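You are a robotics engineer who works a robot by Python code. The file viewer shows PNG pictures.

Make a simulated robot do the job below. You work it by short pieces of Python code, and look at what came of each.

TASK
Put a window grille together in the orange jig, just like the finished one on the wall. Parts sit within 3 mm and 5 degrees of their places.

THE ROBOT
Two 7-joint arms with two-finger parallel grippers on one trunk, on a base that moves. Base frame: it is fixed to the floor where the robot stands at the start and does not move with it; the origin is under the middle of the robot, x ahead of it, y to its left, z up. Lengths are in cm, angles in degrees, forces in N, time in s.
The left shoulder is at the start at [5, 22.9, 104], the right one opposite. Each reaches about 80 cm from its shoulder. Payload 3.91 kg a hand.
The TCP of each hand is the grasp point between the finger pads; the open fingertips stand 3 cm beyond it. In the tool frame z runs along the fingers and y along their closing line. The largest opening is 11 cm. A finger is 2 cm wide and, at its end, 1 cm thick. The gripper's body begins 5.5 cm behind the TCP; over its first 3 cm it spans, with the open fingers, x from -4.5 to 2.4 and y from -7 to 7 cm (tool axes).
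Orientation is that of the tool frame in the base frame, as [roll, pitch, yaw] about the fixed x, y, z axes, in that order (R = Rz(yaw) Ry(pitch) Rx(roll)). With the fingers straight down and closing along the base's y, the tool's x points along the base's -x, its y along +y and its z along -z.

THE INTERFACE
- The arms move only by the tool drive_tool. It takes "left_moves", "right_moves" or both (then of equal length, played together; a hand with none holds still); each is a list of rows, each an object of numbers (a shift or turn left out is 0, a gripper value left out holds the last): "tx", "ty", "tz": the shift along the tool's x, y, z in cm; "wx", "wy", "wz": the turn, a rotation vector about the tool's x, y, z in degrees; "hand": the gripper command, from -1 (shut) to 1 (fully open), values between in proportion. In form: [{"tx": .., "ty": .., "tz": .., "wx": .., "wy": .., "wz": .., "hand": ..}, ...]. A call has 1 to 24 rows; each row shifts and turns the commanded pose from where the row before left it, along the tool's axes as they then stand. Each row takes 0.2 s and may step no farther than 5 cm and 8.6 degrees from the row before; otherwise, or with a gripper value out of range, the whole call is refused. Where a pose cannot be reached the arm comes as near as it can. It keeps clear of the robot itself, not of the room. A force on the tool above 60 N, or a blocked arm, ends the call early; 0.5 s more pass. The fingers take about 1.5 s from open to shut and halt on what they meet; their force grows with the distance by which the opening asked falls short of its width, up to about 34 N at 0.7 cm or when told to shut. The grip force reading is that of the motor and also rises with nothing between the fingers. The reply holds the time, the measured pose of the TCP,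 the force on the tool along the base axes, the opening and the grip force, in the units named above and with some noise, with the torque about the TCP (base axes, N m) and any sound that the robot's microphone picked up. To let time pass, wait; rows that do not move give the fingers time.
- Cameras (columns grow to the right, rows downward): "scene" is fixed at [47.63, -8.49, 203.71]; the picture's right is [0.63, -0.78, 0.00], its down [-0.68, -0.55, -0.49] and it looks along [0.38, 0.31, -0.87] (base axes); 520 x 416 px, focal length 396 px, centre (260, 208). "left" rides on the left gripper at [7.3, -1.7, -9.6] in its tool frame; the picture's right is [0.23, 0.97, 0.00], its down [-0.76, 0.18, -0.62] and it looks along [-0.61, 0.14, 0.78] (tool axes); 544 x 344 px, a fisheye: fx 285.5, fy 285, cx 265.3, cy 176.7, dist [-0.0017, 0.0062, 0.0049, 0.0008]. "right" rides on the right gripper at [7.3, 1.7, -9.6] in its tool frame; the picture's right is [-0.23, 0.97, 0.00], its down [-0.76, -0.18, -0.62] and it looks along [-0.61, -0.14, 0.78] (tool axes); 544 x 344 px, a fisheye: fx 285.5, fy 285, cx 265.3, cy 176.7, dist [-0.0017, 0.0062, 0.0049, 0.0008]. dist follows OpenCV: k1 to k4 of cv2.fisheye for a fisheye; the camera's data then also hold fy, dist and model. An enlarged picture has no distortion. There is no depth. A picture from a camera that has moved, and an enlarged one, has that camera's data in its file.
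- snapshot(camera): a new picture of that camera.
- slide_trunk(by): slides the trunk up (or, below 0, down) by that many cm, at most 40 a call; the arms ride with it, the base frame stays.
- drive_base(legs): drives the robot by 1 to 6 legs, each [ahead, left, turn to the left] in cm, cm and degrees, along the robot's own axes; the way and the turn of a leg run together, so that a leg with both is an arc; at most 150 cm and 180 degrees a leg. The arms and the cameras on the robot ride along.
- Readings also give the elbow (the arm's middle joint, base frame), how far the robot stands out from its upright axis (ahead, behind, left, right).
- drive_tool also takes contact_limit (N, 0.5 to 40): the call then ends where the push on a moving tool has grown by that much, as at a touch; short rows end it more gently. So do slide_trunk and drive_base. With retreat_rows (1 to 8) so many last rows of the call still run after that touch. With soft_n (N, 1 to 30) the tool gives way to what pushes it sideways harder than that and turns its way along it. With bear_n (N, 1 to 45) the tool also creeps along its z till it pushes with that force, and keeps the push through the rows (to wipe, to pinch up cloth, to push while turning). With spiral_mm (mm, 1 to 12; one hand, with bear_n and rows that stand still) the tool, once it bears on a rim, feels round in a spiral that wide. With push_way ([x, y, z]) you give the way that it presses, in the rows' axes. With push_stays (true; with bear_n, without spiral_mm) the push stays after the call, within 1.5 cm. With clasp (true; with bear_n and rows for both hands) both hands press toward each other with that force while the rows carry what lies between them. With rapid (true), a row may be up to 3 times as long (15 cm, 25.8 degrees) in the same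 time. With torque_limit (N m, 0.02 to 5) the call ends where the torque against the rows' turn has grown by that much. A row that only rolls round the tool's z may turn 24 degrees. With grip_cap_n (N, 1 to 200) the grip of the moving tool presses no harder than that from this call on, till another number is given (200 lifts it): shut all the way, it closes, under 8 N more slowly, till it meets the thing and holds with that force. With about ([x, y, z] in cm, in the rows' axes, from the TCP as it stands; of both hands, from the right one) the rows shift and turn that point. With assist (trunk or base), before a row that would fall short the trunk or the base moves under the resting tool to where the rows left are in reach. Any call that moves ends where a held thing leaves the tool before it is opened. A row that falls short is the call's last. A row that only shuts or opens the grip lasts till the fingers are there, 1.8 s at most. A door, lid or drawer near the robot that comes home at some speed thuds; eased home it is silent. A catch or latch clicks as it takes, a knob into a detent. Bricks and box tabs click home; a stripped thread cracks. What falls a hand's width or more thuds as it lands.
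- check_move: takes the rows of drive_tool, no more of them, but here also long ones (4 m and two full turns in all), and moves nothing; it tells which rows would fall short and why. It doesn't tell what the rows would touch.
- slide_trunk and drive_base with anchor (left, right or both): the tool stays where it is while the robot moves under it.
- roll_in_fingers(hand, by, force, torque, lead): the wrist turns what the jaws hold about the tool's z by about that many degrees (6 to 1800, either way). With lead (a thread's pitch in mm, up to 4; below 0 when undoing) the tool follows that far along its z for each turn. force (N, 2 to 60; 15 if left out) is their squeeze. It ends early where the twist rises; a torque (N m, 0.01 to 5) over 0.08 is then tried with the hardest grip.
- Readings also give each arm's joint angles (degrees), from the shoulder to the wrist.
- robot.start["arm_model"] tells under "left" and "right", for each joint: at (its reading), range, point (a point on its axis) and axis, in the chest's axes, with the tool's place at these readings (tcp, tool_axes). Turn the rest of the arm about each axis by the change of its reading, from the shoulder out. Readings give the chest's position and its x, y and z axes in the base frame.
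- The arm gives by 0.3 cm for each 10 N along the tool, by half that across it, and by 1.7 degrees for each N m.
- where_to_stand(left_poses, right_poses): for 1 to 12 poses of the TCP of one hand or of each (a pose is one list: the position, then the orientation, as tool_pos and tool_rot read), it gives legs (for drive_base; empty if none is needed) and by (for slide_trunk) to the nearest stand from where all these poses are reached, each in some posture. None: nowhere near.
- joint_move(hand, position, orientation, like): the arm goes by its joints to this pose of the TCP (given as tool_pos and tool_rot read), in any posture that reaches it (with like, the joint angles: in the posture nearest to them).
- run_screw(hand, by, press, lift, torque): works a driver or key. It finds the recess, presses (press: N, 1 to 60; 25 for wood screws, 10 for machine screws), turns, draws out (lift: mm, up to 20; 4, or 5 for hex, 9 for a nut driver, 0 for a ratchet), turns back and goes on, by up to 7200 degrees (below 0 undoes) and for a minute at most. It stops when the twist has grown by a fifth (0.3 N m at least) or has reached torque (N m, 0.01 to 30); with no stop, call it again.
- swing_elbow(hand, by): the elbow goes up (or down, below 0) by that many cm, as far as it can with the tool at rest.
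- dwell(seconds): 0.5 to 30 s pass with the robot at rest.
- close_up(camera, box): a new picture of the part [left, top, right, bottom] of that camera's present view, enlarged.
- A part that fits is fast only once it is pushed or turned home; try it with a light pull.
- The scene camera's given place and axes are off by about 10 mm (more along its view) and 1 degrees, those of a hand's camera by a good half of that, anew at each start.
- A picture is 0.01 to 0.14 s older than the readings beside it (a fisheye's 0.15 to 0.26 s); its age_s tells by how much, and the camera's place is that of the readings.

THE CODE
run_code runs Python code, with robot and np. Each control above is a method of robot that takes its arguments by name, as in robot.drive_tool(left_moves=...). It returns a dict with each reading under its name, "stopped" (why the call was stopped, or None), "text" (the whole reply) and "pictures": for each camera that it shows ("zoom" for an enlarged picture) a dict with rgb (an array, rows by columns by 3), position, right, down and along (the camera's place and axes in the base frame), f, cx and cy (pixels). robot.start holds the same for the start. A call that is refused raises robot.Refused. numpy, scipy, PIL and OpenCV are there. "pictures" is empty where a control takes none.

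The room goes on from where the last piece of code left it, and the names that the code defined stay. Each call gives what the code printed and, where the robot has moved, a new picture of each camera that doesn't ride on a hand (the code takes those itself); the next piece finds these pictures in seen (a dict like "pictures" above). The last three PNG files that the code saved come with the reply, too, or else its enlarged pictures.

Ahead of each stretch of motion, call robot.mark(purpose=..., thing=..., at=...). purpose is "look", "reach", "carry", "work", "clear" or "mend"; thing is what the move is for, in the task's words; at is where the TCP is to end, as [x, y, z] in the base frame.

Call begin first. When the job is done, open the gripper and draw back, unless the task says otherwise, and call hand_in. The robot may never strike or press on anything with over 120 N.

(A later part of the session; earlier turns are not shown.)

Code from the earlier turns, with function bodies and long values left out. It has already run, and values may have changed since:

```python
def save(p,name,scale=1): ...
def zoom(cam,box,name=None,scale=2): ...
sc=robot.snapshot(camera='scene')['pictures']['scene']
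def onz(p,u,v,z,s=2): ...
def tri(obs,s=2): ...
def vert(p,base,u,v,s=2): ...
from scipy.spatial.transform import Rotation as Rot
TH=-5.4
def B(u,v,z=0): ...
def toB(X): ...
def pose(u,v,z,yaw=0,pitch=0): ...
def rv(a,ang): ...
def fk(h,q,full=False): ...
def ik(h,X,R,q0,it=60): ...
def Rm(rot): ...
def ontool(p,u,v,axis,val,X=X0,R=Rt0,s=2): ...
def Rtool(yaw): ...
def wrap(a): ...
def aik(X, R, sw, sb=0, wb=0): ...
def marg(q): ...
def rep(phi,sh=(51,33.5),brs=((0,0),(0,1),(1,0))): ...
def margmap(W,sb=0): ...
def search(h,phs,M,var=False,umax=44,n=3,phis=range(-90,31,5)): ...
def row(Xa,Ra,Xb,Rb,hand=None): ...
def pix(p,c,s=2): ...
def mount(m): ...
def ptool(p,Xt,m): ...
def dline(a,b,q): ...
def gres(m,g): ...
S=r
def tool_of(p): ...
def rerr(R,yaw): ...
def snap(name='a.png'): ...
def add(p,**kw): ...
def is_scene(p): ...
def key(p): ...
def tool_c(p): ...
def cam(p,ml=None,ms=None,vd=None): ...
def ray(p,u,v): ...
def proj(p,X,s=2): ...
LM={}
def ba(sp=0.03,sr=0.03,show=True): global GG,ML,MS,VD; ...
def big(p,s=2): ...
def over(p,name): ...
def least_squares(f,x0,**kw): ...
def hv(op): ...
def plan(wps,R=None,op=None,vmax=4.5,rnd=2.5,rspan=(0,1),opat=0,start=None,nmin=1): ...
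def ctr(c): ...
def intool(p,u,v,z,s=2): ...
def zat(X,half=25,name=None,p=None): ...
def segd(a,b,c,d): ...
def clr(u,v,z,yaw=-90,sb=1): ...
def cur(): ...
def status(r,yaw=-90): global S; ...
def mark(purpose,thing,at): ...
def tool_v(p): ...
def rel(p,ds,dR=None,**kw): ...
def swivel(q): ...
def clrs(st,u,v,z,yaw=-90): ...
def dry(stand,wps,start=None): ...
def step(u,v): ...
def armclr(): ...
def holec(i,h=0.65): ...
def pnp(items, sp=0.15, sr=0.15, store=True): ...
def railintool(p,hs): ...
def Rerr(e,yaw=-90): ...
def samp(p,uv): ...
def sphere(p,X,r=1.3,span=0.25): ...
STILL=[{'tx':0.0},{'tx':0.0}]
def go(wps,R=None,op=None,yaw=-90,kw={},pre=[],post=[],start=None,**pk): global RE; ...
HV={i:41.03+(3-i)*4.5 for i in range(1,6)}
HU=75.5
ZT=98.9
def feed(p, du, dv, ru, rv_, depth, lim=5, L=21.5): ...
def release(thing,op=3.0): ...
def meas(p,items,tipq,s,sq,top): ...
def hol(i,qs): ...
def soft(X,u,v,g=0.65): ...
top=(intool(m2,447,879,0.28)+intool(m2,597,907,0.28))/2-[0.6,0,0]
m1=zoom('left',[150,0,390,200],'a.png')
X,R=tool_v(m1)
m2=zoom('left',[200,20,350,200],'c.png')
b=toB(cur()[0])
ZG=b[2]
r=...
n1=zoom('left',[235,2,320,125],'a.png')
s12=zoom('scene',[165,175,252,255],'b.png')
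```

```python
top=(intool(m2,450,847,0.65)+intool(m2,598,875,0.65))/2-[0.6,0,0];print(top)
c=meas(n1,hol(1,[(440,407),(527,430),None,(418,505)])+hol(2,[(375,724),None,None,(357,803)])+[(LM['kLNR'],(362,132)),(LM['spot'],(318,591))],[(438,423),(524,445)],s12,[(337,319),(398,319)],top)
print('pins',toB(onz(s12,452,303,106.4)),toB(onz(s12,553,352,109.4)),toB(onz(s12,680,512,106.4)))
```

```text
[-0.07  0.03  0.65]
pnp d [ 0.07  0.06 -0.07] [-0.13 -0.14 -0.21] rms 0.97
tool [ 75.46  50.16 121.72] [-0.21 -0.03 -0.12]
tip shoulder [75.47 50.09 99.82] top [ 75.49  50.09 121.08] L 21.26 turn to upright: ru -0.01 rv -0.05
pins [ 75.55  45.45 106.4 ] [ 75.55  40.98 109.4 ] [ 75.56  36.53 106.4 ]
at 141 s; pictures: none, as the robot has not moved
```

```python
r=feed(n1,0.04,-0.07,0.0,0.08,18.87,L=21.5)
s13=zoom('scene',[165,185,252,265],'b.png')
WF=[(75.5,50,112),(88,50,108),(104.8,48,93),(104.8,48,85),(104.8,48,93),(84,46,112),(75.5,45.5,114),(75.5,45.5,109.5),(75.5,45.5,116),(104.8,34,95),(104.8,34,85),(104.8,34,93),(84,36,112),(75.5,36.5,114),(75.5,36.5,109.5),(75.5,36.5,116),(104.8,41,95),(104.8,41,85),(85,41,116),(75.5,41,117),(75.5,41,112.5),(75.5,41,120)]
for st in [(35,14,-38,116.8),(33,14,-38,116.8),(33,18,-38,116.8),(32,20,-38,116.8),(34,18,-38,116.8),(32,24,-38,116.8),(35,12,-38,116.8),(32,18,-38,112)]:
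    print(st,dry(st,WF))
```

```text
stopped: stopped in row 21 (left hand): the force on the tool changed by as much as was asked; the commanded pose now lies on the row's line, as far along as the tool got | t 150.2 cam [ 75.31  50.04 102.89] [ 0.08 -0.04  0.03] read [ 75.44  49.86 103.01] [-0.   0.   0.1] F [ 0.99  1.2  -1.5 ] M [ 0.07 -0.05  0.02] open 1.16 grip 33.9 q [52.0, 127.8, -73.3, 87.7, 113.3, -77.1, -91.1] chest [ 22.65   3.94 116.76]
expected z 102.85495616018274
(35, 14, -38, 116.8) ok
(33, 14, -38, 116.8) ok
(33, 18, -38, 116.8) ok
(32, 20, -38, 116.8) ok
(34, 18, -38, 116.8) ok
(32, 24, -38, 116.8) row 14, 16, 18 (row 14: joint 1, 6 at its end
(35, 12, -38, 116.8) ok
(32, 18, -38, 112) ok
at 150 s; pictures: scene, b.png
```

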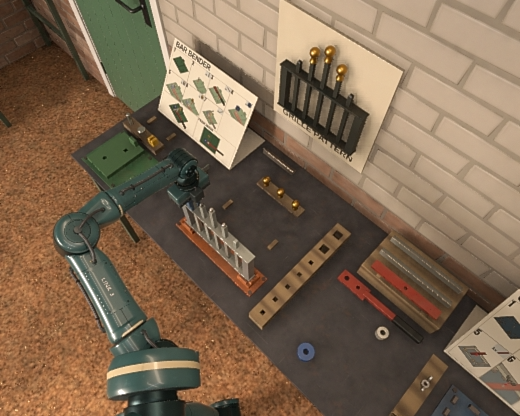

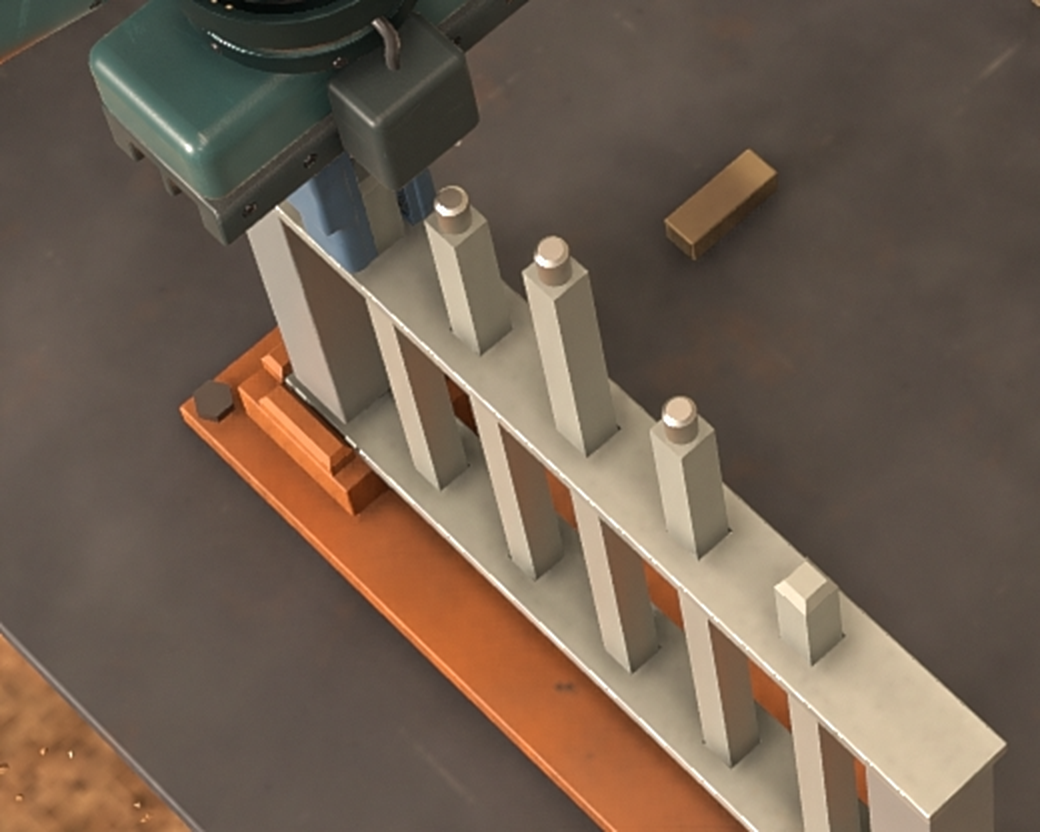

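```python
OBST={f'g{i}':(B(75.5,HV[i],80),B(75.5,HV[i],z)) for i,z in zip(range(1,6),(102.8,109.6,109.6,109.6,102.8))}
OBST['rail']=(B(75.5,26,99),B(75.5,56,99))
print('sign top',[toB(vert(sc,onz(sc,*b,79.8)+B(9,0),*t)) for b,t in [((460,338),(515,195)),((317,220),(350,77))]],toB(onz(sc,460,338,79.8)))
for st in [(35,18,-38,116.8),(35,18,-38,127),(34,30,-38,127),(34,40,-38,116.8),(34,40,-38,124),(35,48,-38,116.8),(35,48,-38,122),(36,52,-38,116.8)]:
    for v in (48,34): clrs(st,104.8,v,85.3)
    print('    ',dry(st,WF))
```

```text
sign top [array([112.4 ,  59.97, 110.14]), array([113.37, 102.1 , 108.06])] [100.63  62.79  79.8 ]
(35, 18, -38, 116.8) (104.8, 48, 85.3) 30:-30|5/c11 40:-20|3/c10 60:15|-15/c8 70:46|-38/c7 80:41|-66/c6 90:36|-84/c6 100:32|-92/c6 110:27|-96/c4 120:23|-97/c2
(35, 18, -38, 116.8) (104.8, 34, 85.3) 30:-23|1/c12 50:0|-6/c10 60:16|-15/c8 70:36|-27/c6 80:42|-43/c4 90:36|-58/c2 100:31|-69/c1 110:26|-77/c1 120:21|-82/c0
     ok
(35, 18, -38, 127) (104.8, 48, 85.3) 30:5|-35/c14 40:19|-41/c13 50:36|-49/c12 60:54|-58/c11 70:53|-68/c10 80:50|-76/c8 90:46|-82/c7 100:43|-87/c6 110:39|-90/c4 120:36|-91/c3
(35, 18, -38, 127) (104.8, 34, 85.3) 40:8|-30/c15 50:22|-36/c14 60:37|-43/c12 70:54|-52/c11 80:50|-61/c9 90:46|-69/c7 100:42|-75/c5 110:38|-80/c3 120:34|-83/c2
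     ok
(34, 30, -38, 127) (104.8, 48, 85.3) 40:11|-33/c15 50:24|-38/c15 60:40|-45/c14 70:54|-53/c14 80:50|-61/c13 90:46|-68/c12 100:42|-74/c11 110:38|-78/c10 120:35|-81/c9
(34, 30, -38, 127) (104.8, 34, 85.3) 40:9|-33/c13 50:21|-36/c12 60:33|-40/c11 70:45|-45/c10 80:50|-50/c9 90:46|-54/c8 100:43|-59/c6 110:39|-63/c5 120:36|-66/c4
     ok
(34, 40, -38, 116.8) (104.8, 48, 85.3) 50:7|-13/c17 60:21|-20/c17 70:36|-28/c17 80:41|-37/c16 90:36|-47/c14 100:31|-55/c13 110:26|-63/c11 120:22|-68/c9
(34, 40, -38, 116.8) (104.8, 34, 85.3) 40:4|-19/c9 50:14|-22/c9 60:26|-26/c9 70:37|-30/c9 80:40|-34/c9 90:36|-39/c8 100:33|-43/c8 110:29|-47/c7 120:26|-51/c5
     ok
(34, 40, -38, 124) (104.8, 48, 85.3) 40:5|-25/c18 50:17|-29/c18 60:30|-35/c18 70:45|-41/c18 80:48|-48/c17 90:43|-55/c17 100:39|-62/c15 110:35|-67/c13 120:31|-71/c11
(34, 40, -38, 124) (104.8, 34, 85.3) 40:9|-33/c10 50:19|-35/c10 60:30|-37/c9 70:41|-40/c9 80:46|-43/c8 90:43|-45/c7 100:41|-48/c7 110:39|-51/c6 120:36|-53/c5
     ok
(35, 48, -38, 116.8) (104.8, 48, 85.3) 50:10|-16/c20 60:23|-21/c20 70:36|-27/c19 80:41|-34/c18 90:36|-42/c17 100:32|-49/c15 110:27|-55/c14 120:23|-60/c12
(35, 48, -38, 116.8) (104.8, 34, 85.3) 40:7|-28/c8 50:17|-29/c8 60:28|-31/c8 70:38|-32/c8 80:39|-34/c8 90:37|-36/c8 100:35|-38/c8 110:33|-40/c8 120:31|-42/c7
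     ok
(35, 48, -38, 122) (104.8, 48, 85.3) 40:3|-22/c20 50:15|-26/c21 60:27|-30/c21 70:40|-36/c20 80:46|-42/c19 90:41|-48/c18 100:37|-54/c17 110:33|-59/c15 120:29|-63/c13
(35, 48, -38, 122) (104.8, 34, 85.3) 
     row 11 (row 11: joint 4 at its end
(36, 52, -38, 116.8) (104.8, 48, 85.3) 40:0|-14/c21 50:11|-17/c21 60:23|-22/c21 70:36|-27/c20 80:41|-34/c19 90:36|-40/c18 100:32|-47/c17 110:27|-52/c16 120:23|-57/c14
(36, 52, -38, 116.8) (104.8, 34, 85.3) 
     row 11 (row 11: the arm is stretched
at 150 s; pictures: scene
```

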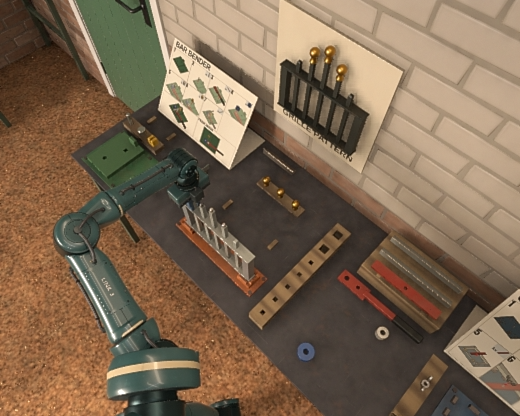

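```python
def setob(zs):
    global OBST
    OBST={f'g{i}':(B(75.5,HV[i],80),B(75.5,HV[i],z)) for i,z in zip(range(1,6),zs)};OBST['rail']=(B(75.5,26,99),B(75.5,56,99));OBST['sign']=(B(100.6,62,80),B(112,61,110))
WF=[(90,60,112),(104.8,34,93),(104.8,34,85),(104.8,34,93),(84,36,112),(75.5,36.5,114),(75.5,36.5,109.5),(75.5,36.5,116),(104.8,41,95),(104.8,41,85),(85,45,114),(75.5,45.5,114),(75.5,45.5,109.5),(75.5,45.5,116),(104.8,48,93),(104.8,48,85),(85,41,116),(75.5,41,117),(75.5,41,112.5),(75.5,41,120)]
for st in [(38,44,-38,116.8),(38,48,-38,116.8),(39,52,-38,116.8),(36,50,-55,116.8),(36,54,-55,116.8),(38,48,-38,122)]:
    setob((102.8,106.4,109.4,106.4,102.8));clrs(st,104.8,34,85.3)
    setob((102.8,106.4,109.4,109.6,102.8));clrs(st,104.8,41,85.3)
    print('    ',dry(st,WF))
```

```text
(38, 44, -38, 116.8) (104.8, 34, 85.3) 40:2|-15/c15 50:13|-19/c15 60:24|-23/c15 70:36|-28/c14 80:41|-33/c13 90:36|-38/c12 100:32|-44/c11 110:28|-49/c10 120:23|-54/c9
(38, 44, -38, 116.8) (104.8, 41, 85.3) 50:9|-14/c18 60:21|-19/c18 70:34|-26/c17 80:42|-34/c16 90:36|-42/c15 100:31|-50/c13 110:26|-56/c11 120:21|-62/c9
     ok
(38, 48, -38, 116.8) (104.8, 34, 85.3) 40:4|-19/c15 50:15|-22/c15 60:25|-25/c15 70:36|-29/c14 80:40|-33/c13 90:36|-37/c13 100:33|-41/c12 110:29|-45/c11 120:26|-49/c9
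(38, 48, -38, 116.8) (104.8, 41, 85.3) 40:0|-13/c19 50:11|-16/c18 60:23|-21/c18 70:35|-27/c17 80:41|-33/c17 90:36|-40/c15 100:31|-46/c14 110:27|-52/c12 120:22|-57/c11
     ok
(39, 52, -38, 116.8) (104.8, 34, 85.3) 40:6|-23/c15 50:16|-25/c15 60:26|-27/c15 70:37|-30/c14 80:40|-33/c14 90:37|-36/c13 100:34|-40/c12 110:31|-43/c11 120:28|-45/c10
(39, 52, -38, 116.8) (104.8, 41, 85.3) 40:2|-15/c18 50:13|-18/c18 60:24|-22/c17 70:35|-27/c17 80:41|-33/c16 90:36|-38/c16 100:32|-44/c15 110:27|-49/c14 120:23|-54/c12
     ok
(36, 50, -55, 116.8) (104.8, 34, 85.3) 50:8|-14/c16 60:22|-20/c16 70:36|-27/c15 80:41|-36/c14 90:36|-44/c13 100:31|-53/c12 110:27|-59/c11 120:22|-65/c9
(36, 50, -55, 116.8) (104.8, 41, 85.3) 30:-22|1/c19 50:0|-6/c18 60:15|-14/c17 70:34|-25/c17 80:42|-39/c16 90:36|-54/c15 100:30|-66/c14 110:25|-74/c12 120:20|-79/c10
     ok
(36, 54, -55, 116.8) (104.8, 34, 85.3) 40:1|-15/c16 50:12|-19/c16 60:24|-23/c16 70:37|-29/c15 80:41|-35/c15 90:36|-41/c14 100:32|-47/c13 110:28|-53/c11 120:24|-57/c10
(36, 54, -55, 116.8) (104.8, 41, 85.3) 50:5|-11/c18 60:19|-18/c17 70:35|-26/c17 80:42|-37/c16 90:36|-48/c16 100:31|-57/c15 110:26|-65/c13 120:21|-71/c11
     ok
(38, 48, -38, 122) (104.8, 34, 85.3) 40:6|-28/c15 50:17|-30/c15 60:27|-33/c15 70:38|-36/c15 80:45|-39/c14 90:41|-42/c14 100:39|-45/c13 110:36|-48/c12 120:33|-51/c11
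(38, 48, -38, 122) (104.8, 41, 85.3) 40:3|-21/c19 50:14|-25/c19 60:26|-29/c18 70:38|-34/c18 80:46|-40/c18 90:41|-45/c17 100:37|-51/c16 110:33|-56/c14 120:29|-60/c13
     ok
at 150 s; pictures: scene
```

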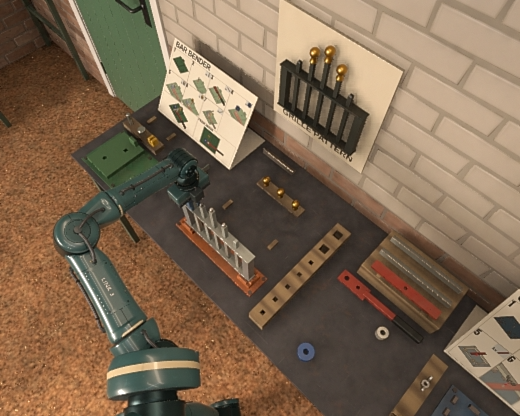

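```python
release('second short bar')
mark('reach','first brass finial',(104.82,34.0,85.2))
r=go([(HU,HV[1],110),(87,46,115)],Rtool(-90),op=4.6,opat=0.4,rnd=1.8)
C=np.array(S['chest position']);A=np.array(S['chest axes']).T;hd=np.degrees(np.arctan2(A[1,0],A[0,0]));th=(TH-52)-hd
d=A.T@(B(36,52,C[2])-C);al=rv([0,0,1],-th/2)@d*(np.radians(th/2)/np.sin(np.radians(th/2)));print(al,th)
r=robot.drive_base(legs=[[float(al[0]),float(al[1]),float(th)]],anchor='left');status(r);setob((102.8,106.4,109.4,106.4,102.8));armclr();print(r['robot x, y, heading'],toB(r['right_tool_pos']))
L13=snap();s14=zoom('scene',[165,180,275,300],'b.png')
```

```text
stopped: None | t 150.8 cam [ 75.43  49.82 102.92] [-0.   -0.01  0.16] read [ 75.43  49.72 103.02] [-0.   0.   0.1] F [-0.25 -0.53  0.8 ] M [ 0.01 -0.04  0.05] open 2.97 grip 0.0 q [52.0, 127.8, -73.2, 87.9, 113.3, -77.0, -91.0] chest [ 22.64   3.93 116.77]
   {'left_mean force': [-0.11, 0.13, -0.73], 'right_mean force': [0.23, -0.05, 0.04]}
stopped: None | t 152.7 cam [ 87.05  46.02 114.79] [0.05 0.08 0.09] read [ 87.08  46.15 114.95] [-0.   0.   0.1] F [-0.17 -0.32 -0.1 ] M [ 0.01 -0.02  0.03] open 4.59 grip 0.1 q [14.3, 112.6, -19.8, 53.2, 110.3, -99.6, -93.6] chest [ 22.62   3.93 116.83]
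[-24.63  43.54  -0.  ] -13.903279079086126
stopped: None | t 162.8 cam [ 87.23  45.52 114.89] [-0.34 -0.03 -0.63] read [ 87.17  45.38 115.04] [-0.4  0.1 -0.6] F [-0.24 -0.63 -0.1 ] M [-0.05  0.01 -0.03] open 4.59 grip 0.1 q [-1.8, 131.4, 8.3, 110.8, 130.9, -80.4, -17.1] chest [ 36.3   51.45 116.91]
swivel 57 elbow [ 77.35  73.51 137.55] {'g1': np.float64(25.6), 'g2': np.float64(26.3), 'g3': np.float64(27.6), 'g4': np.float64(31.3), 'g5': np.float64(35.9), 'rail': np.float64(26.0), 'sign': np.float64(37.7)}
[40.86, 47.94, -57.6] [ 59.09   9.7  127.06]
at 163 s; pictures: scene, a.png, b.png
```

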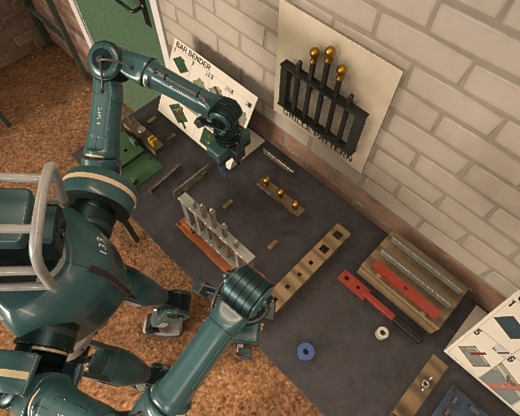

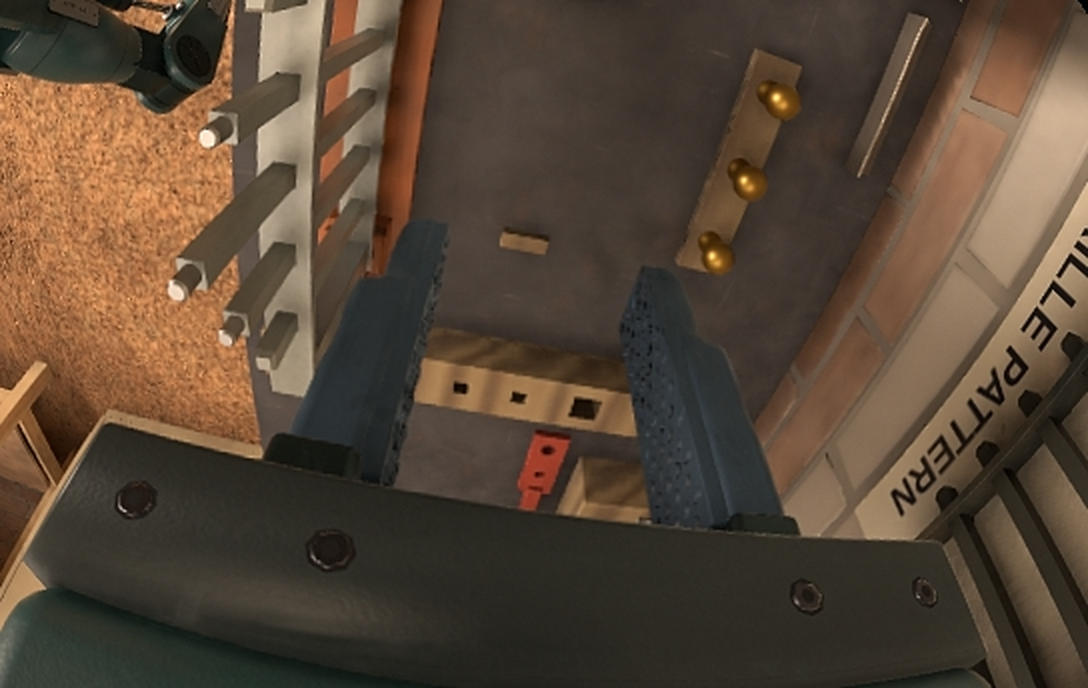

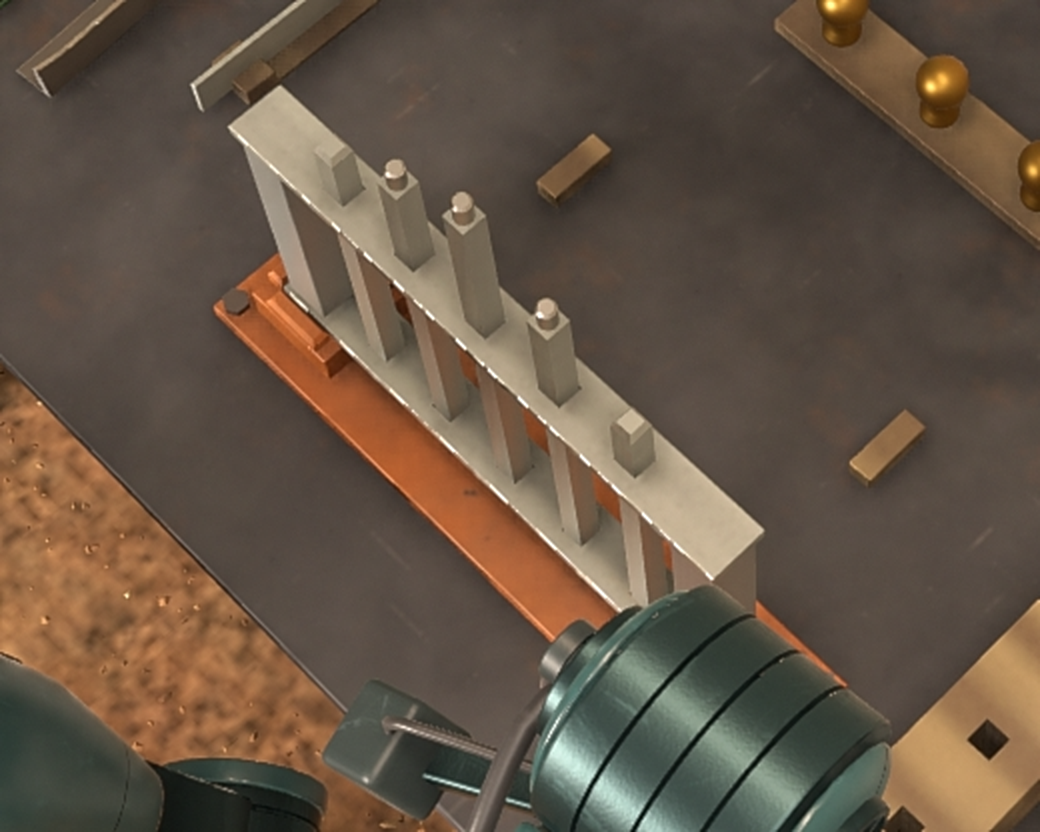

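```python
o1=zoom('left',[75,30,170,190],'a.png');o2=zoom('left',[330,20,420,145]);o3=zoom('left',[430,150,544,330],'b.png');s15=zoom('scene',[190,192,260,252],'c.png')
```

```text
at 163 s; pictures: a.png, b.png, c.png
```

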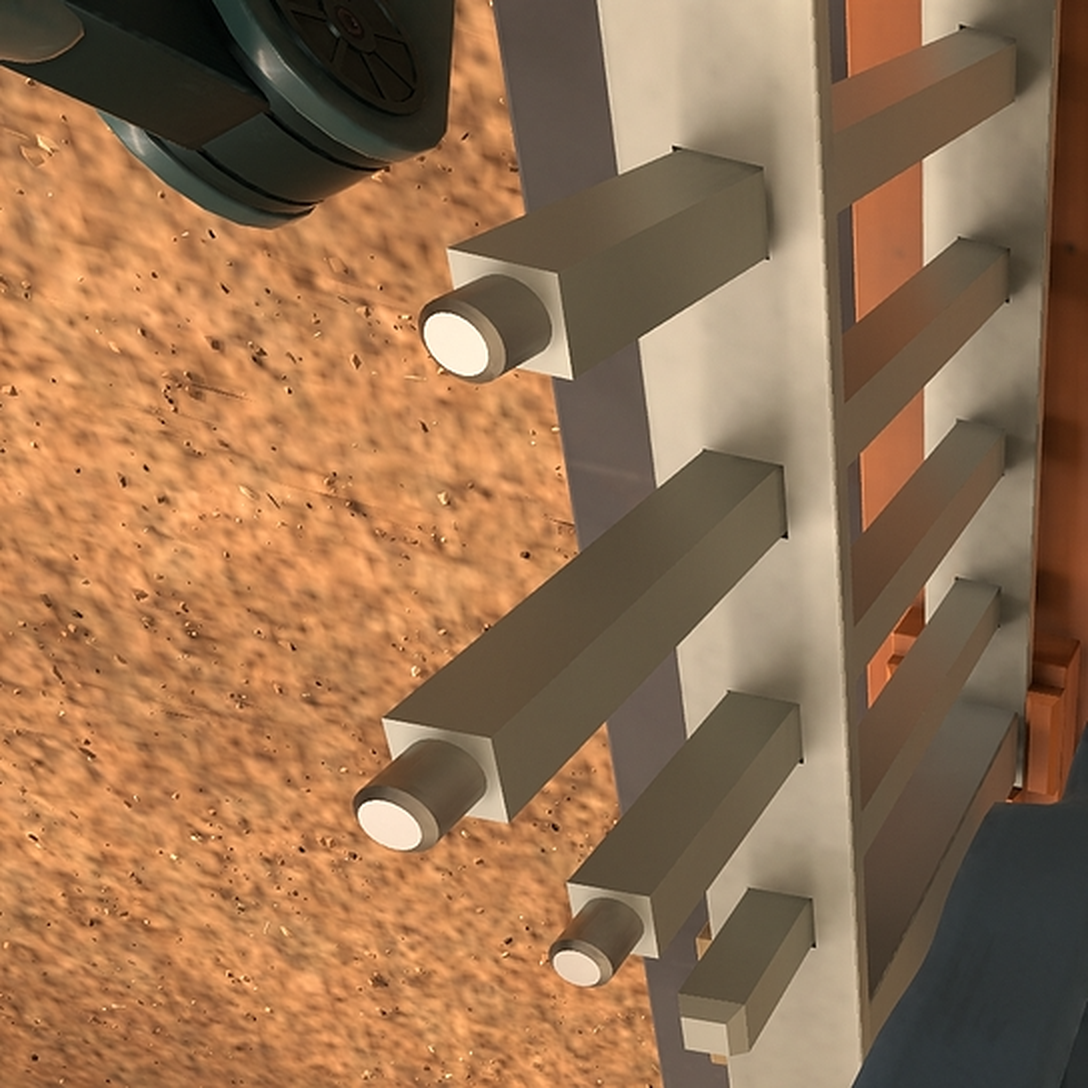

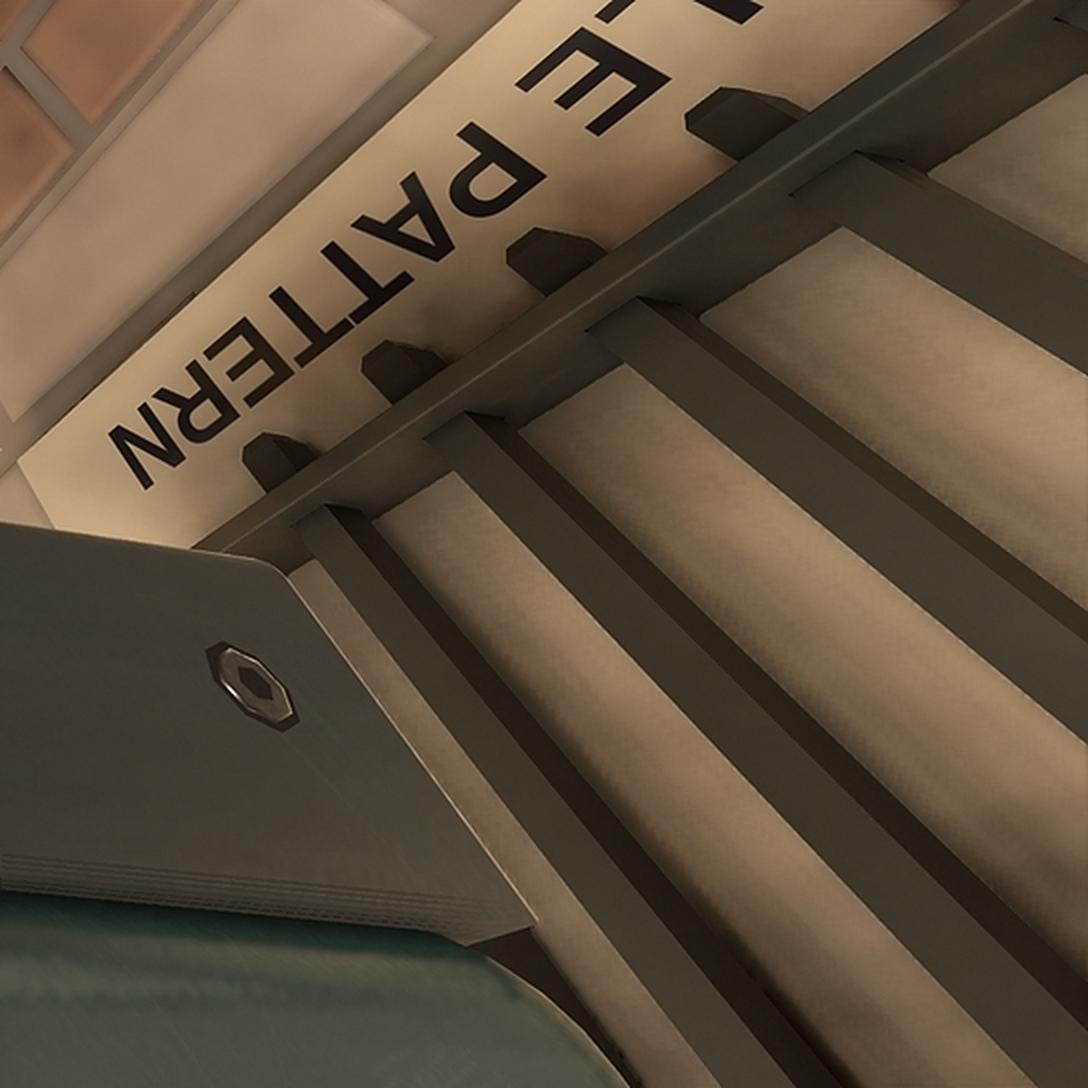

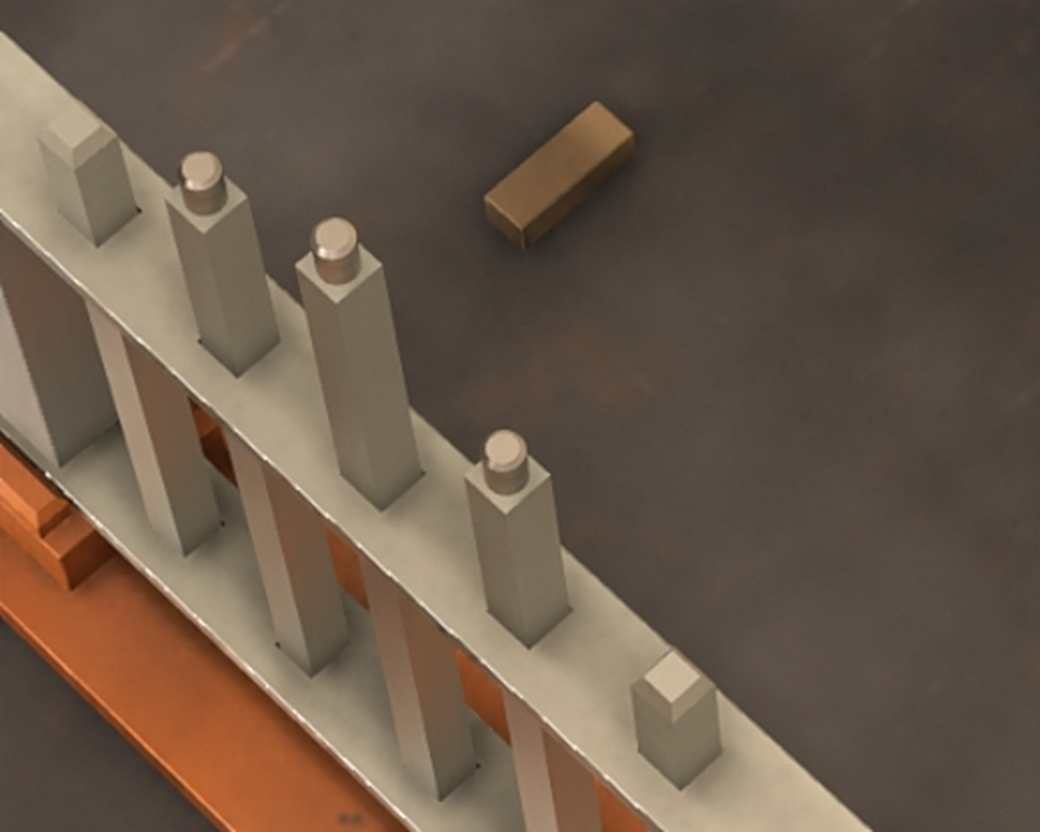

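```python
add(o1,pin2=(456,344),pin3=(390,824),pin4=(576,967),g5=ctr([(683,1016),(724,1023),(728,1056),(687,1050)]),kRFL=(1060,672),s2NL=(448,248),s2FR=(573,380),s3NL=(383,717),s3FR=(509,823),s4NL=(567,881),s4FR=(658,958))
add(s15,pin2=(200,166),pin3=(334,234),pin4=(505,447),g5=(673,675),s2NL=(167,198),s2FR=(247,198),s3NL=(296,265),s3FR=(383,265),s4NL=(465,475),s4FR=(550,475))
for k in ('f1','f2','f3'):
    q,rad,fr=sphere(o2,LM[k],1.36);print(rad,fr);add(o2,**{k:q})
ba(0.1,0.15,False);print({k:toB(LM[k]) for k in ('pin2','pin3','pin4','g5','s2NL','s2FR','s3NL','s3FR','s4NL','s4FR','f1','f2','f3')})
X,R=tool_v(o1);print(toB(X),rerr(R,-90));RE=Rot.from_matrix([R,cur()[1],Rtool(-90)]).mean([1,1,0.7]).as_matrix()
f=toB(LM['f3'])
r=go([(f[0],f[1],98),(f[0],f[1],90.5)],Rtool(-90),rnd=2,post=STILL);armclr()
m1=zoom('left',[190,0,360,170],'a.png')
```

```text
1.36 0.87
1.36 0.91
1.351 0.8
rms px 0.6765280129847862
ML [-0.32  0.01  0.71  0.6  -0.28  0.17] MS [-0.54  0.53 -0.95 -0.59  0.08 -0.26] cost 65.09182832363774
[ 30.97  22.36 121.71] [-0.08 -0.04  0.06  0.03  0.02 -0.05]
[ 71.95  -4.13 129.72] [-0.1  -0.01  0.07 -0.07 -0.06 -0.08]
[ 77.3   32.19 131.26] [-0.01 -0.06 -0.02 -0.1   0.    0.07]
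[ 77.85  41.23 111.79] [ 0.05 -0.04 -0.02 -0.03 -0.01  0.04]
[ 79.42  54.61 109.72] [ 0.08  0.05  0.03  0.04 -0.06 -0.02]
[ 85.01  21.31 109.65] [ 0.21  0.03  0.09  0.05  0.01 -0.02]
[ 86.42  28.47 124.51] [-0.02 -0.02 -0.02 -0.   -0.02  0.  ]
[ 90.2   44.6  124.45] [ 0.   -0.09 -0.25  0.05  0.04 -0.05]
[ 91.59  40.2  115.49] [-0.08  0.03 -0.01  0.06 -0.01 -0.04]
[92.1  39.98 93.18] [-0.05  0.09  0.04 -0.01 -0.02  0.12]
[105.35  13.45 110.02] [-0.01  0.06  0.04  0.02  0.04  0.03]
{'pin2': array([ 75.62,  45.59, 106.28]), 'pin3': array([ 75.56,  41.1 , 109.26]), 'pin4': array([ 75.58,  36.62, 106.25]), 'g5': array([ 75.55,  32.06, 102.56]), 's2NL': array([ 75.  ,  46.17, 105.01]), 's2FR': array([ 76.18,  44.96, 105.02]), 's3NL': array([ 74.95,  41.68, 108.04]), 's3FR': array([ 76.14,  40.47, 108.04]), 's4NL': array([ 74.98,  37.23, 105.04]), 's4FR': array([ 76.16,  36.02, 105.05]), 'f1': array([104.89,  48.02,  83.66]), 'f2': array([104.89,  41.02,  83.65]), 'f3': array([104.89,  34.03,  83.64])}
[ 87.24  45.43 114.64] [-0.29  0.02 -0.68]
Traceback (most recent call last):
  File "code86", line 9, in <module>
    r=go([(f[0],f[1],98),(f[0],f[1],90.5)],Rtool(-90),rnd=2,post=STILL);armclr()
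  File "code65", line 8, in go
    if 'every row' not in c: raise RuntimeError(c)
                             ^^^^^^^^^^^^^^^^^^^^^
RuntimeError: left hand would fall short: row 10 (row 10: joint 1, 2 at its end (1 is at the shoulder); short by 1.4 cm and 0.0 degrees; another posture of the arm reaches the last pose; with assist the robot looks for a place from which the rows are in reach)
at 163 s; pictures: scene
```

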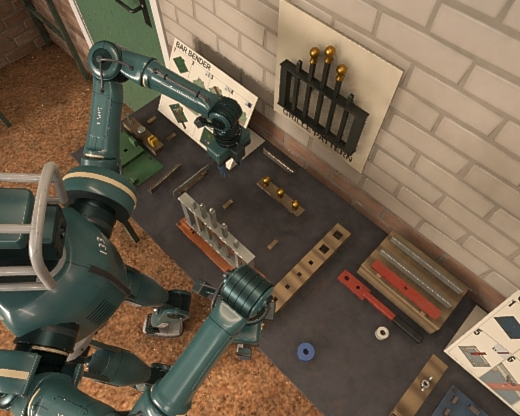

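```python
def chk(wps,**pk):
    rows=plan(wps,Rtool(-90),start=(cur()[0],RE),**pk);t=robot.check_move(left_moves=rows[:24])['text']
    return len(rows),'ok' if 'every row' in t else t[28:].split('; another')[0]
for via in [(95,46,100),(98,48,98),(92,46,96),(102,48,105),(103,46,112),(100,44,95),(90,46,92),(104,46,93)]:
    print(via,chk([via,(f[0],f[1],93),(f[0],f[1],85.2)],rnd=2))
f1=toB(LM['f1']);f2=toB(LM['f2'])
print('f1',chk([(f1[0],f1[1],96),(f1[0],f1[1],85.2)],rnd=2),'f2',chk([(f2[0],f2[1],96),(f2[0],f2[1],85.2)],rnd=2))
st=(36.3,51.45,-52.2,116.9)
for w in [(87,45.5,115),(95,46,100),(102,48,105),(104.9,48,85.2),(104.9,34,85.2),(75.5,36.5,110),(75.5,45.5,110)]: clrs(st,*w)
```

```text
(95, 46, 100) (12, 'row 10, 11, 12 (row 10: joint 1, 2 at its end (1 is at the shoulder); short by 1.9 cm and 0.0 degrees')
(98, 48, 98) (12, 'row 10, 11, 12 (row 10: joint 1, 2 at its end (1 is at the shoulder); short by 1.7 cm and 0.0 degrees')
(92, 46, 96) (12, 'row 10, 11, 12 (row 10: joint 1, 2 at its end (1 is at the shoulder); short by 1.5 cm and 0.0 degrees')
(102, 48, 105) (12, 'row 10, 11, 12 (row 10: joint 1, 2 at its end (1 is at the shoulder); short by 1.8 cm and 0.0 degrees')
(103, 46, 112) (13, 'row 11, 12, 13 (row 11: joint 1, 2 at its end (1 is at the shoulder); short by 2.2 cm and 0.0 degrees')
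(100, 44, 95) (12, 'row 10, 11, 12 (row 10: joint 1, 2 at its end (1 is at the shoulder); short by 1.8 cm and 0.0 degrees')
(90, 46, 92) (13, 'row 11, 12, 13 (row 11: joint 1, 2 at its end (1 is at the shoulder); short by 1.5 cm and 0.0 degrees')
(104, 46, 93) (12, 'row 10, 11, 12 (row 10: joint 1, 2 at its end (1 is at the shoulder); short by 1.6 cm and 0.0 degrees')
f1 (11, 'ok') f2 (11, 'row 11 (row 11: joint 1, 2, 5 at its end (1 is at the shoulder); short by 0.8 cm and 0.0 degrees')
(36.3, 51.45, -52.2, 116.9) (87, 45.5, 115) 40:-31|2/c26 50:-29|10/c26 60:-22|18/c26 70:-13|25/c26 80:-1|18/c25 90:11|11/c25 100:3|3/c23
(36.3, 51.45, -52.2, 116.9) (95, 46, 100) 30:-24|6/c22 40:-29|14/c22 50:-31|22/c22 60:-23|29/c22 70:-12|36/c22 80:8|22/c22 90:23|-13/c22 100:15|-54/c21 110:7|-74/c19 120:-1|-81/c16
(36.3, 51.45, -52.2, 116.9) (102, 48, 105) 30:-22|7/c22 40:-29|14/c22 50:-30|21/c22 60:-21|27/c22 70:-10|32/c21 80:8|25/c21 90:19|5/c20 100:12|-25/c20 110:5|-49/c19
(36.3, 51.45, -52.2, 116.9) (104.9, 48, 85.2) 30:-25|4/c14 40:-16|2/c13 60:12|-11/c13 70:33|-24/c12 80:42|-42/c12 90:36|-60/c12 100:30|-73/c12 110:25|-81/c12 120:19|-86/c12
(36.3, 51.45, -52.2, 116.9) (104.9, 34, 85.2) 40:0|-15/c16 50:12|-18/c16 60:24|-23/c16 70:37|-29/c15 80:41|-35/c14 90:37|-41/c13 100:32|-48/c12 110:28|-53/c11 120:24|-58/c9
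(36.3, 51.45, -52.2, 116.9) (75.5, 36.5, 110) 40:-8|0/c20 50:1|8/c20 60:11|14/c20 70:24|20/c20 80:24|12/c19 90:15|-4/c19 100:7|-19/c17
(36.3, 51.45, -52.2, 116.9) (75.5, 45.5, 110) 40:-110|3/c20 50:-112|12/c20 60:-15|21/c20 70:-5|29/c20 80:11|24/c20 90:16|16/c20 100:7|-15/c20
at 163 s; pictures: scene
```

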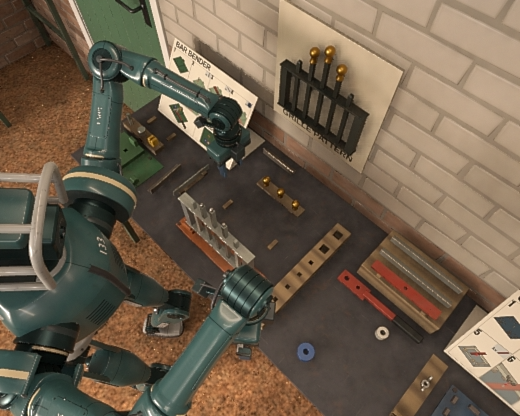

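```python
C=np.array(S['chest position']);A=np.array(S['chest axes']).T;q0=np.array(S['left_joint angles'])
for tgt,sw in [((98,42,106),80),((100,38,102),80),((104.9,34,97),75),((95,42,108),85),((104.9,34,92),75)]:
    q1=aik(A.T@(B(*tgt)-C),A.T@Rtool(-90),sw,0,0);print(tgt,q1,marg(q1))
    for a in np.linspace(0,1,7)[1:-1]:
        x,Rr,pts,ax=fk('left',q0+a*(q1-q0),True);print('   tcp',toB(A@x+C),'wrist',toB(A@pts[5]+C),'elbow',toB(A@pts[3]+C))
print([dry((36.3,51.45,-52.2,h),WF[1:]) for h in (110,106,102)])
for via in [[(84,52,104),(92,50,96)],[(86,56,100)],[(88,54,92)],[(86,50,90)]]: print(via,chk(via+[(f[0],f[1],93),(f[0],f[1],85.2)],rnd=2))
```

```text
(98, 42, 106) [ 129.52   67.25 -127.13   90.81  104.24  -89.95  -18.92] 19.867881642230415
   tcp [ 92.33  52.36 113.83] wrist [ 93.04  55.48 132.56] elbow [ 76.66  80.68 132.04]
   tcp [ 94.4   54.98 109.09] wrist [ 96.82  60.5  127.11] elbow [ 77.72  83.62 125.02]
   tcp [ 94.74  52.51 104.17] wrist [ 99.12  58.97 121.5 ] elbow [ 80.37  82.37 119.28]
   tcp [ 94.47  47.5  101.58] wrist [ 99.82  52.98 118.96] elbow [ 83.65  78.24 116.98]
   tcp [ 95.11  43.22 102.06] wrist [ 99.13  46.27 120.38] elbow [ 86.13  73.34 118.95]
(100, 38, 102) [ 111.82   61.82 -114.     81.75  100.67  -87.02  -20.14] 27.984109755987888
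   tcp [ 93.08  51.69 113.52] wrist [ 93.75  54.88 132.23] elbow [ 77.38  80.09 131.86]
   tcp [ 95.97  54.27 108.41] wrist [ 98.18  59.74 126.47] elbow [ 78.78  82.65 124.9 ]
   tcp [ 96.91  51.97 102.72] wrist [100.93  58.3  120.18] elbow [ 81.44  81.16 119.03]
   tcp [96.91 46.69 99.07] wrist [101.95  52.08 116.57] elbow [ 84.6   76.64 116.18]
   tcp [97.43 41.3  98.61] wrist [101.38  44.32 116.94] elbow [ 87.12  70.79 117.32]
(104.9, 34, 97) [ 100.2    50.41 -111.49   60.06  102.51  -81.62  -30.14] 33.37551392033491
   tcp [ 94.75  51.37 113.02] wrist [ 95.66  55.31 131.58] elbow [ 78.21  79.79 131.07]
   tcp [ 98.93  53.96 106.52] wrist [101.44  60.46 124.2 ] elbow [ 80.16  81.68 123.48]
   tcp [100.47  51.31  98.98] wrist [104.92  58.57 115.96] elbow [ 83.04  79.16 117.14]
   tcp [100.65  45.23  93.73] wrist [106.29  51.26 110.84] elbow [ 86.08  73.29 114.01]
   tcp [101.52  38.78  92.6 ] wrist [106.04  42.03 110.77] elbow [ 88.19  65.85 115.03]
(95, 42, 108) [ 128.67   69.45 -120.16   96.89  103.43  -94.98  -13.12] 20.018051302587708
   tcp [ 91.7   52.25 114.14] wrist [ 92.34  55.05 132.92] elbow [ 76.55  80.63 132.24]
   tcp [ 93.35  54.89 110.02] wrist [ 95.66  59.93 128.19] elbow [ 77.47  83.7  125.41]
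   tcp [ 93.47  52.71 105.77] wrist [ 97.64  58.67 123.32] elbow [ 79.99  82.73 119.68]
   tcp [ 93.    48.01 103.67] wrist [ 98.08  53.11 121.26] elbow [ 83.2   78.91 117.18]
   tcp [ 93.12  43.72 104.38] wrist [ 96.93  46.58 122.77] elbow [ 85.77  74.21 118.78]
(104.9, 34, 92) [  92.69   50.02 -108.16   58.73  100.01  -77.23  -30.34] 37.76550125637968
   tcp [ 95.03  51.14 112.68] wrist [ 95.83  55.04 131.26] elbow [ 78.41  79.54 131.1 ]
   tcp [ 99.49  53.91 105.8 ] wrist [101.7   60.24 123.58] elbow [ 80.36  81.43 123.54]
   tcp [101.12  51.69  97.57] wrist [105.11  58.74 114.75] elbow [ 83.09  79.08 117.02]
   tcp [101.19  45.93  91.3 ] wrist [106.35  51.8  108.62] elbow [ 85.96  73.39 113.32]
   tcp [101.78  39.42  88.97] wrist [106.01  42.59 107.22] elbow [ 88.04  65.89 113.43]
['ok', 'ok', 'ok']
[(84, 52, 104), (92, 50, 96)] (14, 'ok')
[(86, 56, 100)] (14, 'ok')
[(88, 54, 92)] (15, 'ok')
[(86, 50, 90)] (15, 'row 13, 14, 15 (row 13: joint 1, 2 at its end (1 is at the shoulder); short by 1.4 cm and 0.0 degrees')
at 163 s; pictures: scene
```

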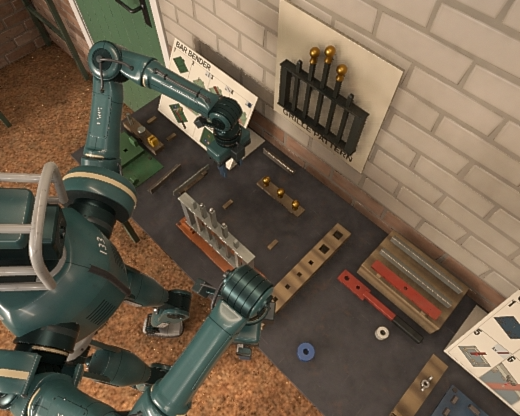

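```python
for h in (112,110,108):
    st=(36.3,51.45,-52.2,h)
    setob((102.8,106.4,109.4,106.4,102.8));clrs(st,104.9,34,85.2)
    setob((102.8,106.4,109.4,109.6,102.8));clrs(st,104.9,41,85.2)
    setob((102.8,109.6,109.4,109.6,102.8));clrs(st,104.9,48,85.2)
    clrs(st,75.5,41,117);clrs(st,75.5,36.5,114);clrs(st,75.5,45.5,110)
    print(dry(st,WF[1:]))
```

```text
(36.3, 51.45, -52.2, 112) (104.9, 34, 85.2) 50:8|-10/c14 60:20|-15/c14 70:33|-21/c13 80:37|-28/c12 90:32|-35/c11 100:27|-42/c10 110:23|-49/c8 120:18|-54/c7
(36.3, 51.45, -52.2, 112) (104.9, 41, 85.2) 30:-22|5/c17 40:-12|3/c17 50:-1|-1/c17 60:13|-7/c16 70:29|-16/c16 80:38|-27/c14 90:32|-40/c13 100:26|-51/c12 110:21|-60/c10 120:15|-66/c9
(36.3, 51.45, -52.2, 112) (104.9, 48, 85.2) 30:-31|15/c14 40:-23|14/c13 50:-12|10/c13 60:2|4/c13 70:21|-8/c12 80:38|-27/c12 90:32|-49/c12 100:26|-66/c12 110:20|-77/c12 120:14|-82/c12
(36.3, 51.45, -52.2, 112) (75.5, 41, 117) 40:-112|-1/c23 50:-8|7/c23 60:-1|13/c23 70:8|18/c23 80:12|12/c22 90:5|5/c21
(36.3, 51.45, -52.2, 112) (75.5, 36.5, 114) 50:4|5/c23 60:12|11/c23 70:21|16/c22 80:15|15/c20 90:7|7/c19 100:-0|-5/c17
(36.3, 51.45, -52.2, 112) (75.5, 45.5, 110) 40:-105|1/c19 50:-107|10/c19 60:-111|18/c19 70:-6|26/c19 80:6|19/c19 90:12|12/c19 100:4|1/c18
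row 2 (row 2: joint 1, 2 at its end
(36.3, 51.45, -52.2, 110) (104.9, 34, 85.2) 30:-15|-1/c14 50:6|-7/c13 60:19|-12/c13 70:32|-18/c12 80:35|-25/c11 90:30|-32/c10 100:25|-40/c9 110:21|-46/c7 120:16|-52/c6
(36.3, 51.45, -52.2, 110) (104.9, 41, 85.2) 30:-23|9/c16 40:-14|7/c16 50:-3|3/c16 60:11|-3/c15 70:26|-12/c14 80:36|-23/c13 90:30|-36/c12 100:24|-48/c11 110:19|-57/c10 120:13|-64/c8
(36.3, 51.45, -52.2, 110) (104.9, 48, 85.2) 30:-32|15/c14 40:-25|18/c13 50:-15|15/c13 60:-2|9/c13 70:16|-2/c12 80:37|-20/c12 90:30|-44/c12 100:24|-62/c12 110:18|-74/c12 120:12|-80/c11
(36.3, 51.45, -52.2, 110) (75.5, 41, 117) 50:-8|6/c22 60:-2|12/c22 70:7|15/c21 80:9|9/c20 90:3|3/c19
(36.3, 51.45, -52.2, 110) (75.5, 36.5, 114) 50:4|5/c22 60:11|10/c21 70:19|15/c21 80:12|12/c20 90:5|5/c18
(36.3, 51.45, -52.2, 110) (75.5, 45.5, 110) 40:-104|0/c19 50:-106|9/c19 60:-110|17/c19 70:-7|24/c19 80:5|17/c19 90:10|10/c19 100:3|3/c18
ok
(36.3, 51.45, -52.2, 108) (104.9, 34, 85.2) 30:-16|1/c13 40:-6|-0/c13 50:5|-4/c12 60:17|-9/c12 70:30|-15/c11 80:33|-22/c10 90:28|-30/c9 100:23|-37/c8 110:19|-44/c6 120:14|-50/c5
(36.3, 51.45, -52.2, 108) (104.9, 41, 85.2) 30:-25|8/c15 40:-15|10/c15 50:-4|6/c15 60:8|1/c14 70:24|-8/c13 80:34|-19/c12 90:28|-32/c11 100:22|-44/c10 110:17|-54/c9 120:11|-61/c8
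(36.3, 51.45, -52.2, 108) (104.9, 48, 85.2) 30:-31|14/c14 40:-27|21/c13 50:-18|19/c13 60:-6|14/c13 70:12|4/c12 80:35|-13/c12 90:28|-37/c12 100:22|-58/c11 110:16|-70/c11 120:10|-77/c11
(36.3, 51.45, -52.2, 108) (75.5, 41, 117) 50:-9|5/c21 60:-2|11/c21 70:6|13/c20 80:7|7/c19 90:1|1/c18
(36.3, 51.45, -52.2, 108) (75.5, 36.5, 114) 50:3|4/c21 60:10|9/c20 70:16|14/c19 80:10|10/c18 90:4|4/c17
(36.3, 51.45, -52.2, 108) (75.5, 45.5, 110) 40:-102|-0/c19 50:-105|8/c19 60:-109|16/c19 70:-8|22/c19 80:4|15/c19 90:8|8/c18 100:1|1/c16
ok
at 163 s; pictures: scene
```

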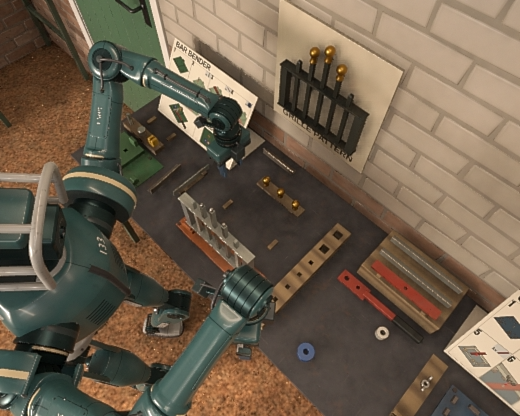

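```python
tgt=(99,40,104);q1=aik(A.T@(B(*tgt)-C),A.T@Rtool(-90),78,0,0);print(q1)
r=robot.joint_move(hand='left',position=[float(a) for a in B(*tgt)],orientation=[float(a) for a in Rot.from_matrix(Rtool(-90)).as_euler('xyz',degrees=True)],like=[float(a) for a in q1]);status(r)
setob((102.8,106.4,109.4,106.4,102.8));armclr()
RE=Rot.from_matrix([Rtool(-90),cur()[1]]).mean([0.65,0.35]).as_matrix()
assert r['stopped'] is None
r=go([(f[0],f[1],96),(f[0],f[1],90.5)],Rtool(-90),rnd=2,post=STILL,vmax=3.5);armclr()
m1=zoom('left',[190,0,360,170],'a.png')
```

```text
[ 122.51   64.14 -123.67   86.6   103.77  -87.1   -19.64]
stopped: None | t 167.2 cam [ 99.05  40.04 103.94] [-0.01 -0.11  0.07] read [ 99.05  39.96 104.16] [ 0.  -0.1  0.2] F [-0.31  0.07  0.  ] M [ 0.02 -0.01 -0.01] open 4.59 grip 0.0 q [118.3, 65.0, -117.7, 86.2, 101.6, -89.1, -19.2] chest [ 36.3   51.42 116.87]
swivel 81 elbow [ 87.32  67.58 123.01] {'g1': np.float64(22.4), 'g2': np.float64(23.3), 'g3': np.float64(25.3), 'g4': np.float64(28.4), 'g5': np.float64(32.0), 'rail': np.float64(22.6), 'sign': np.float64(23.9)}
stopped: None | t 169.1 cam [104.89  34.    90.49] [-0.03 -0.09  0.03] read [104.88  34.06  90.71] [-0.1 -0.1  0.1] F [-0.12  0.19  0.3 ] M [ 0.   -0.02 -0.02] open 4.59 grip 0.0 q [95.1, 48.2, -116.8, 57.6, 105.7, -72.7, -31.4] chest [ 36.29  51.42 116.89]
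   {'left_mean force': [0.24, 0.2, -0.41], 'right_mean force': [0.21, -0.16, 0.09]}
swivel 68 elbow [ 88.27  57.46 117.95] {'g1': np.float64(17.3), 'g2': np.float64(17.5), 'g3': np.float64(19.7), 'g4': np.float64(24.0), 'g5': np.float64(27.3), 'rail': np.float64(18.8), 'sign': np.float64(21.9)}
at 169 s; pictures: scene, a.png
```

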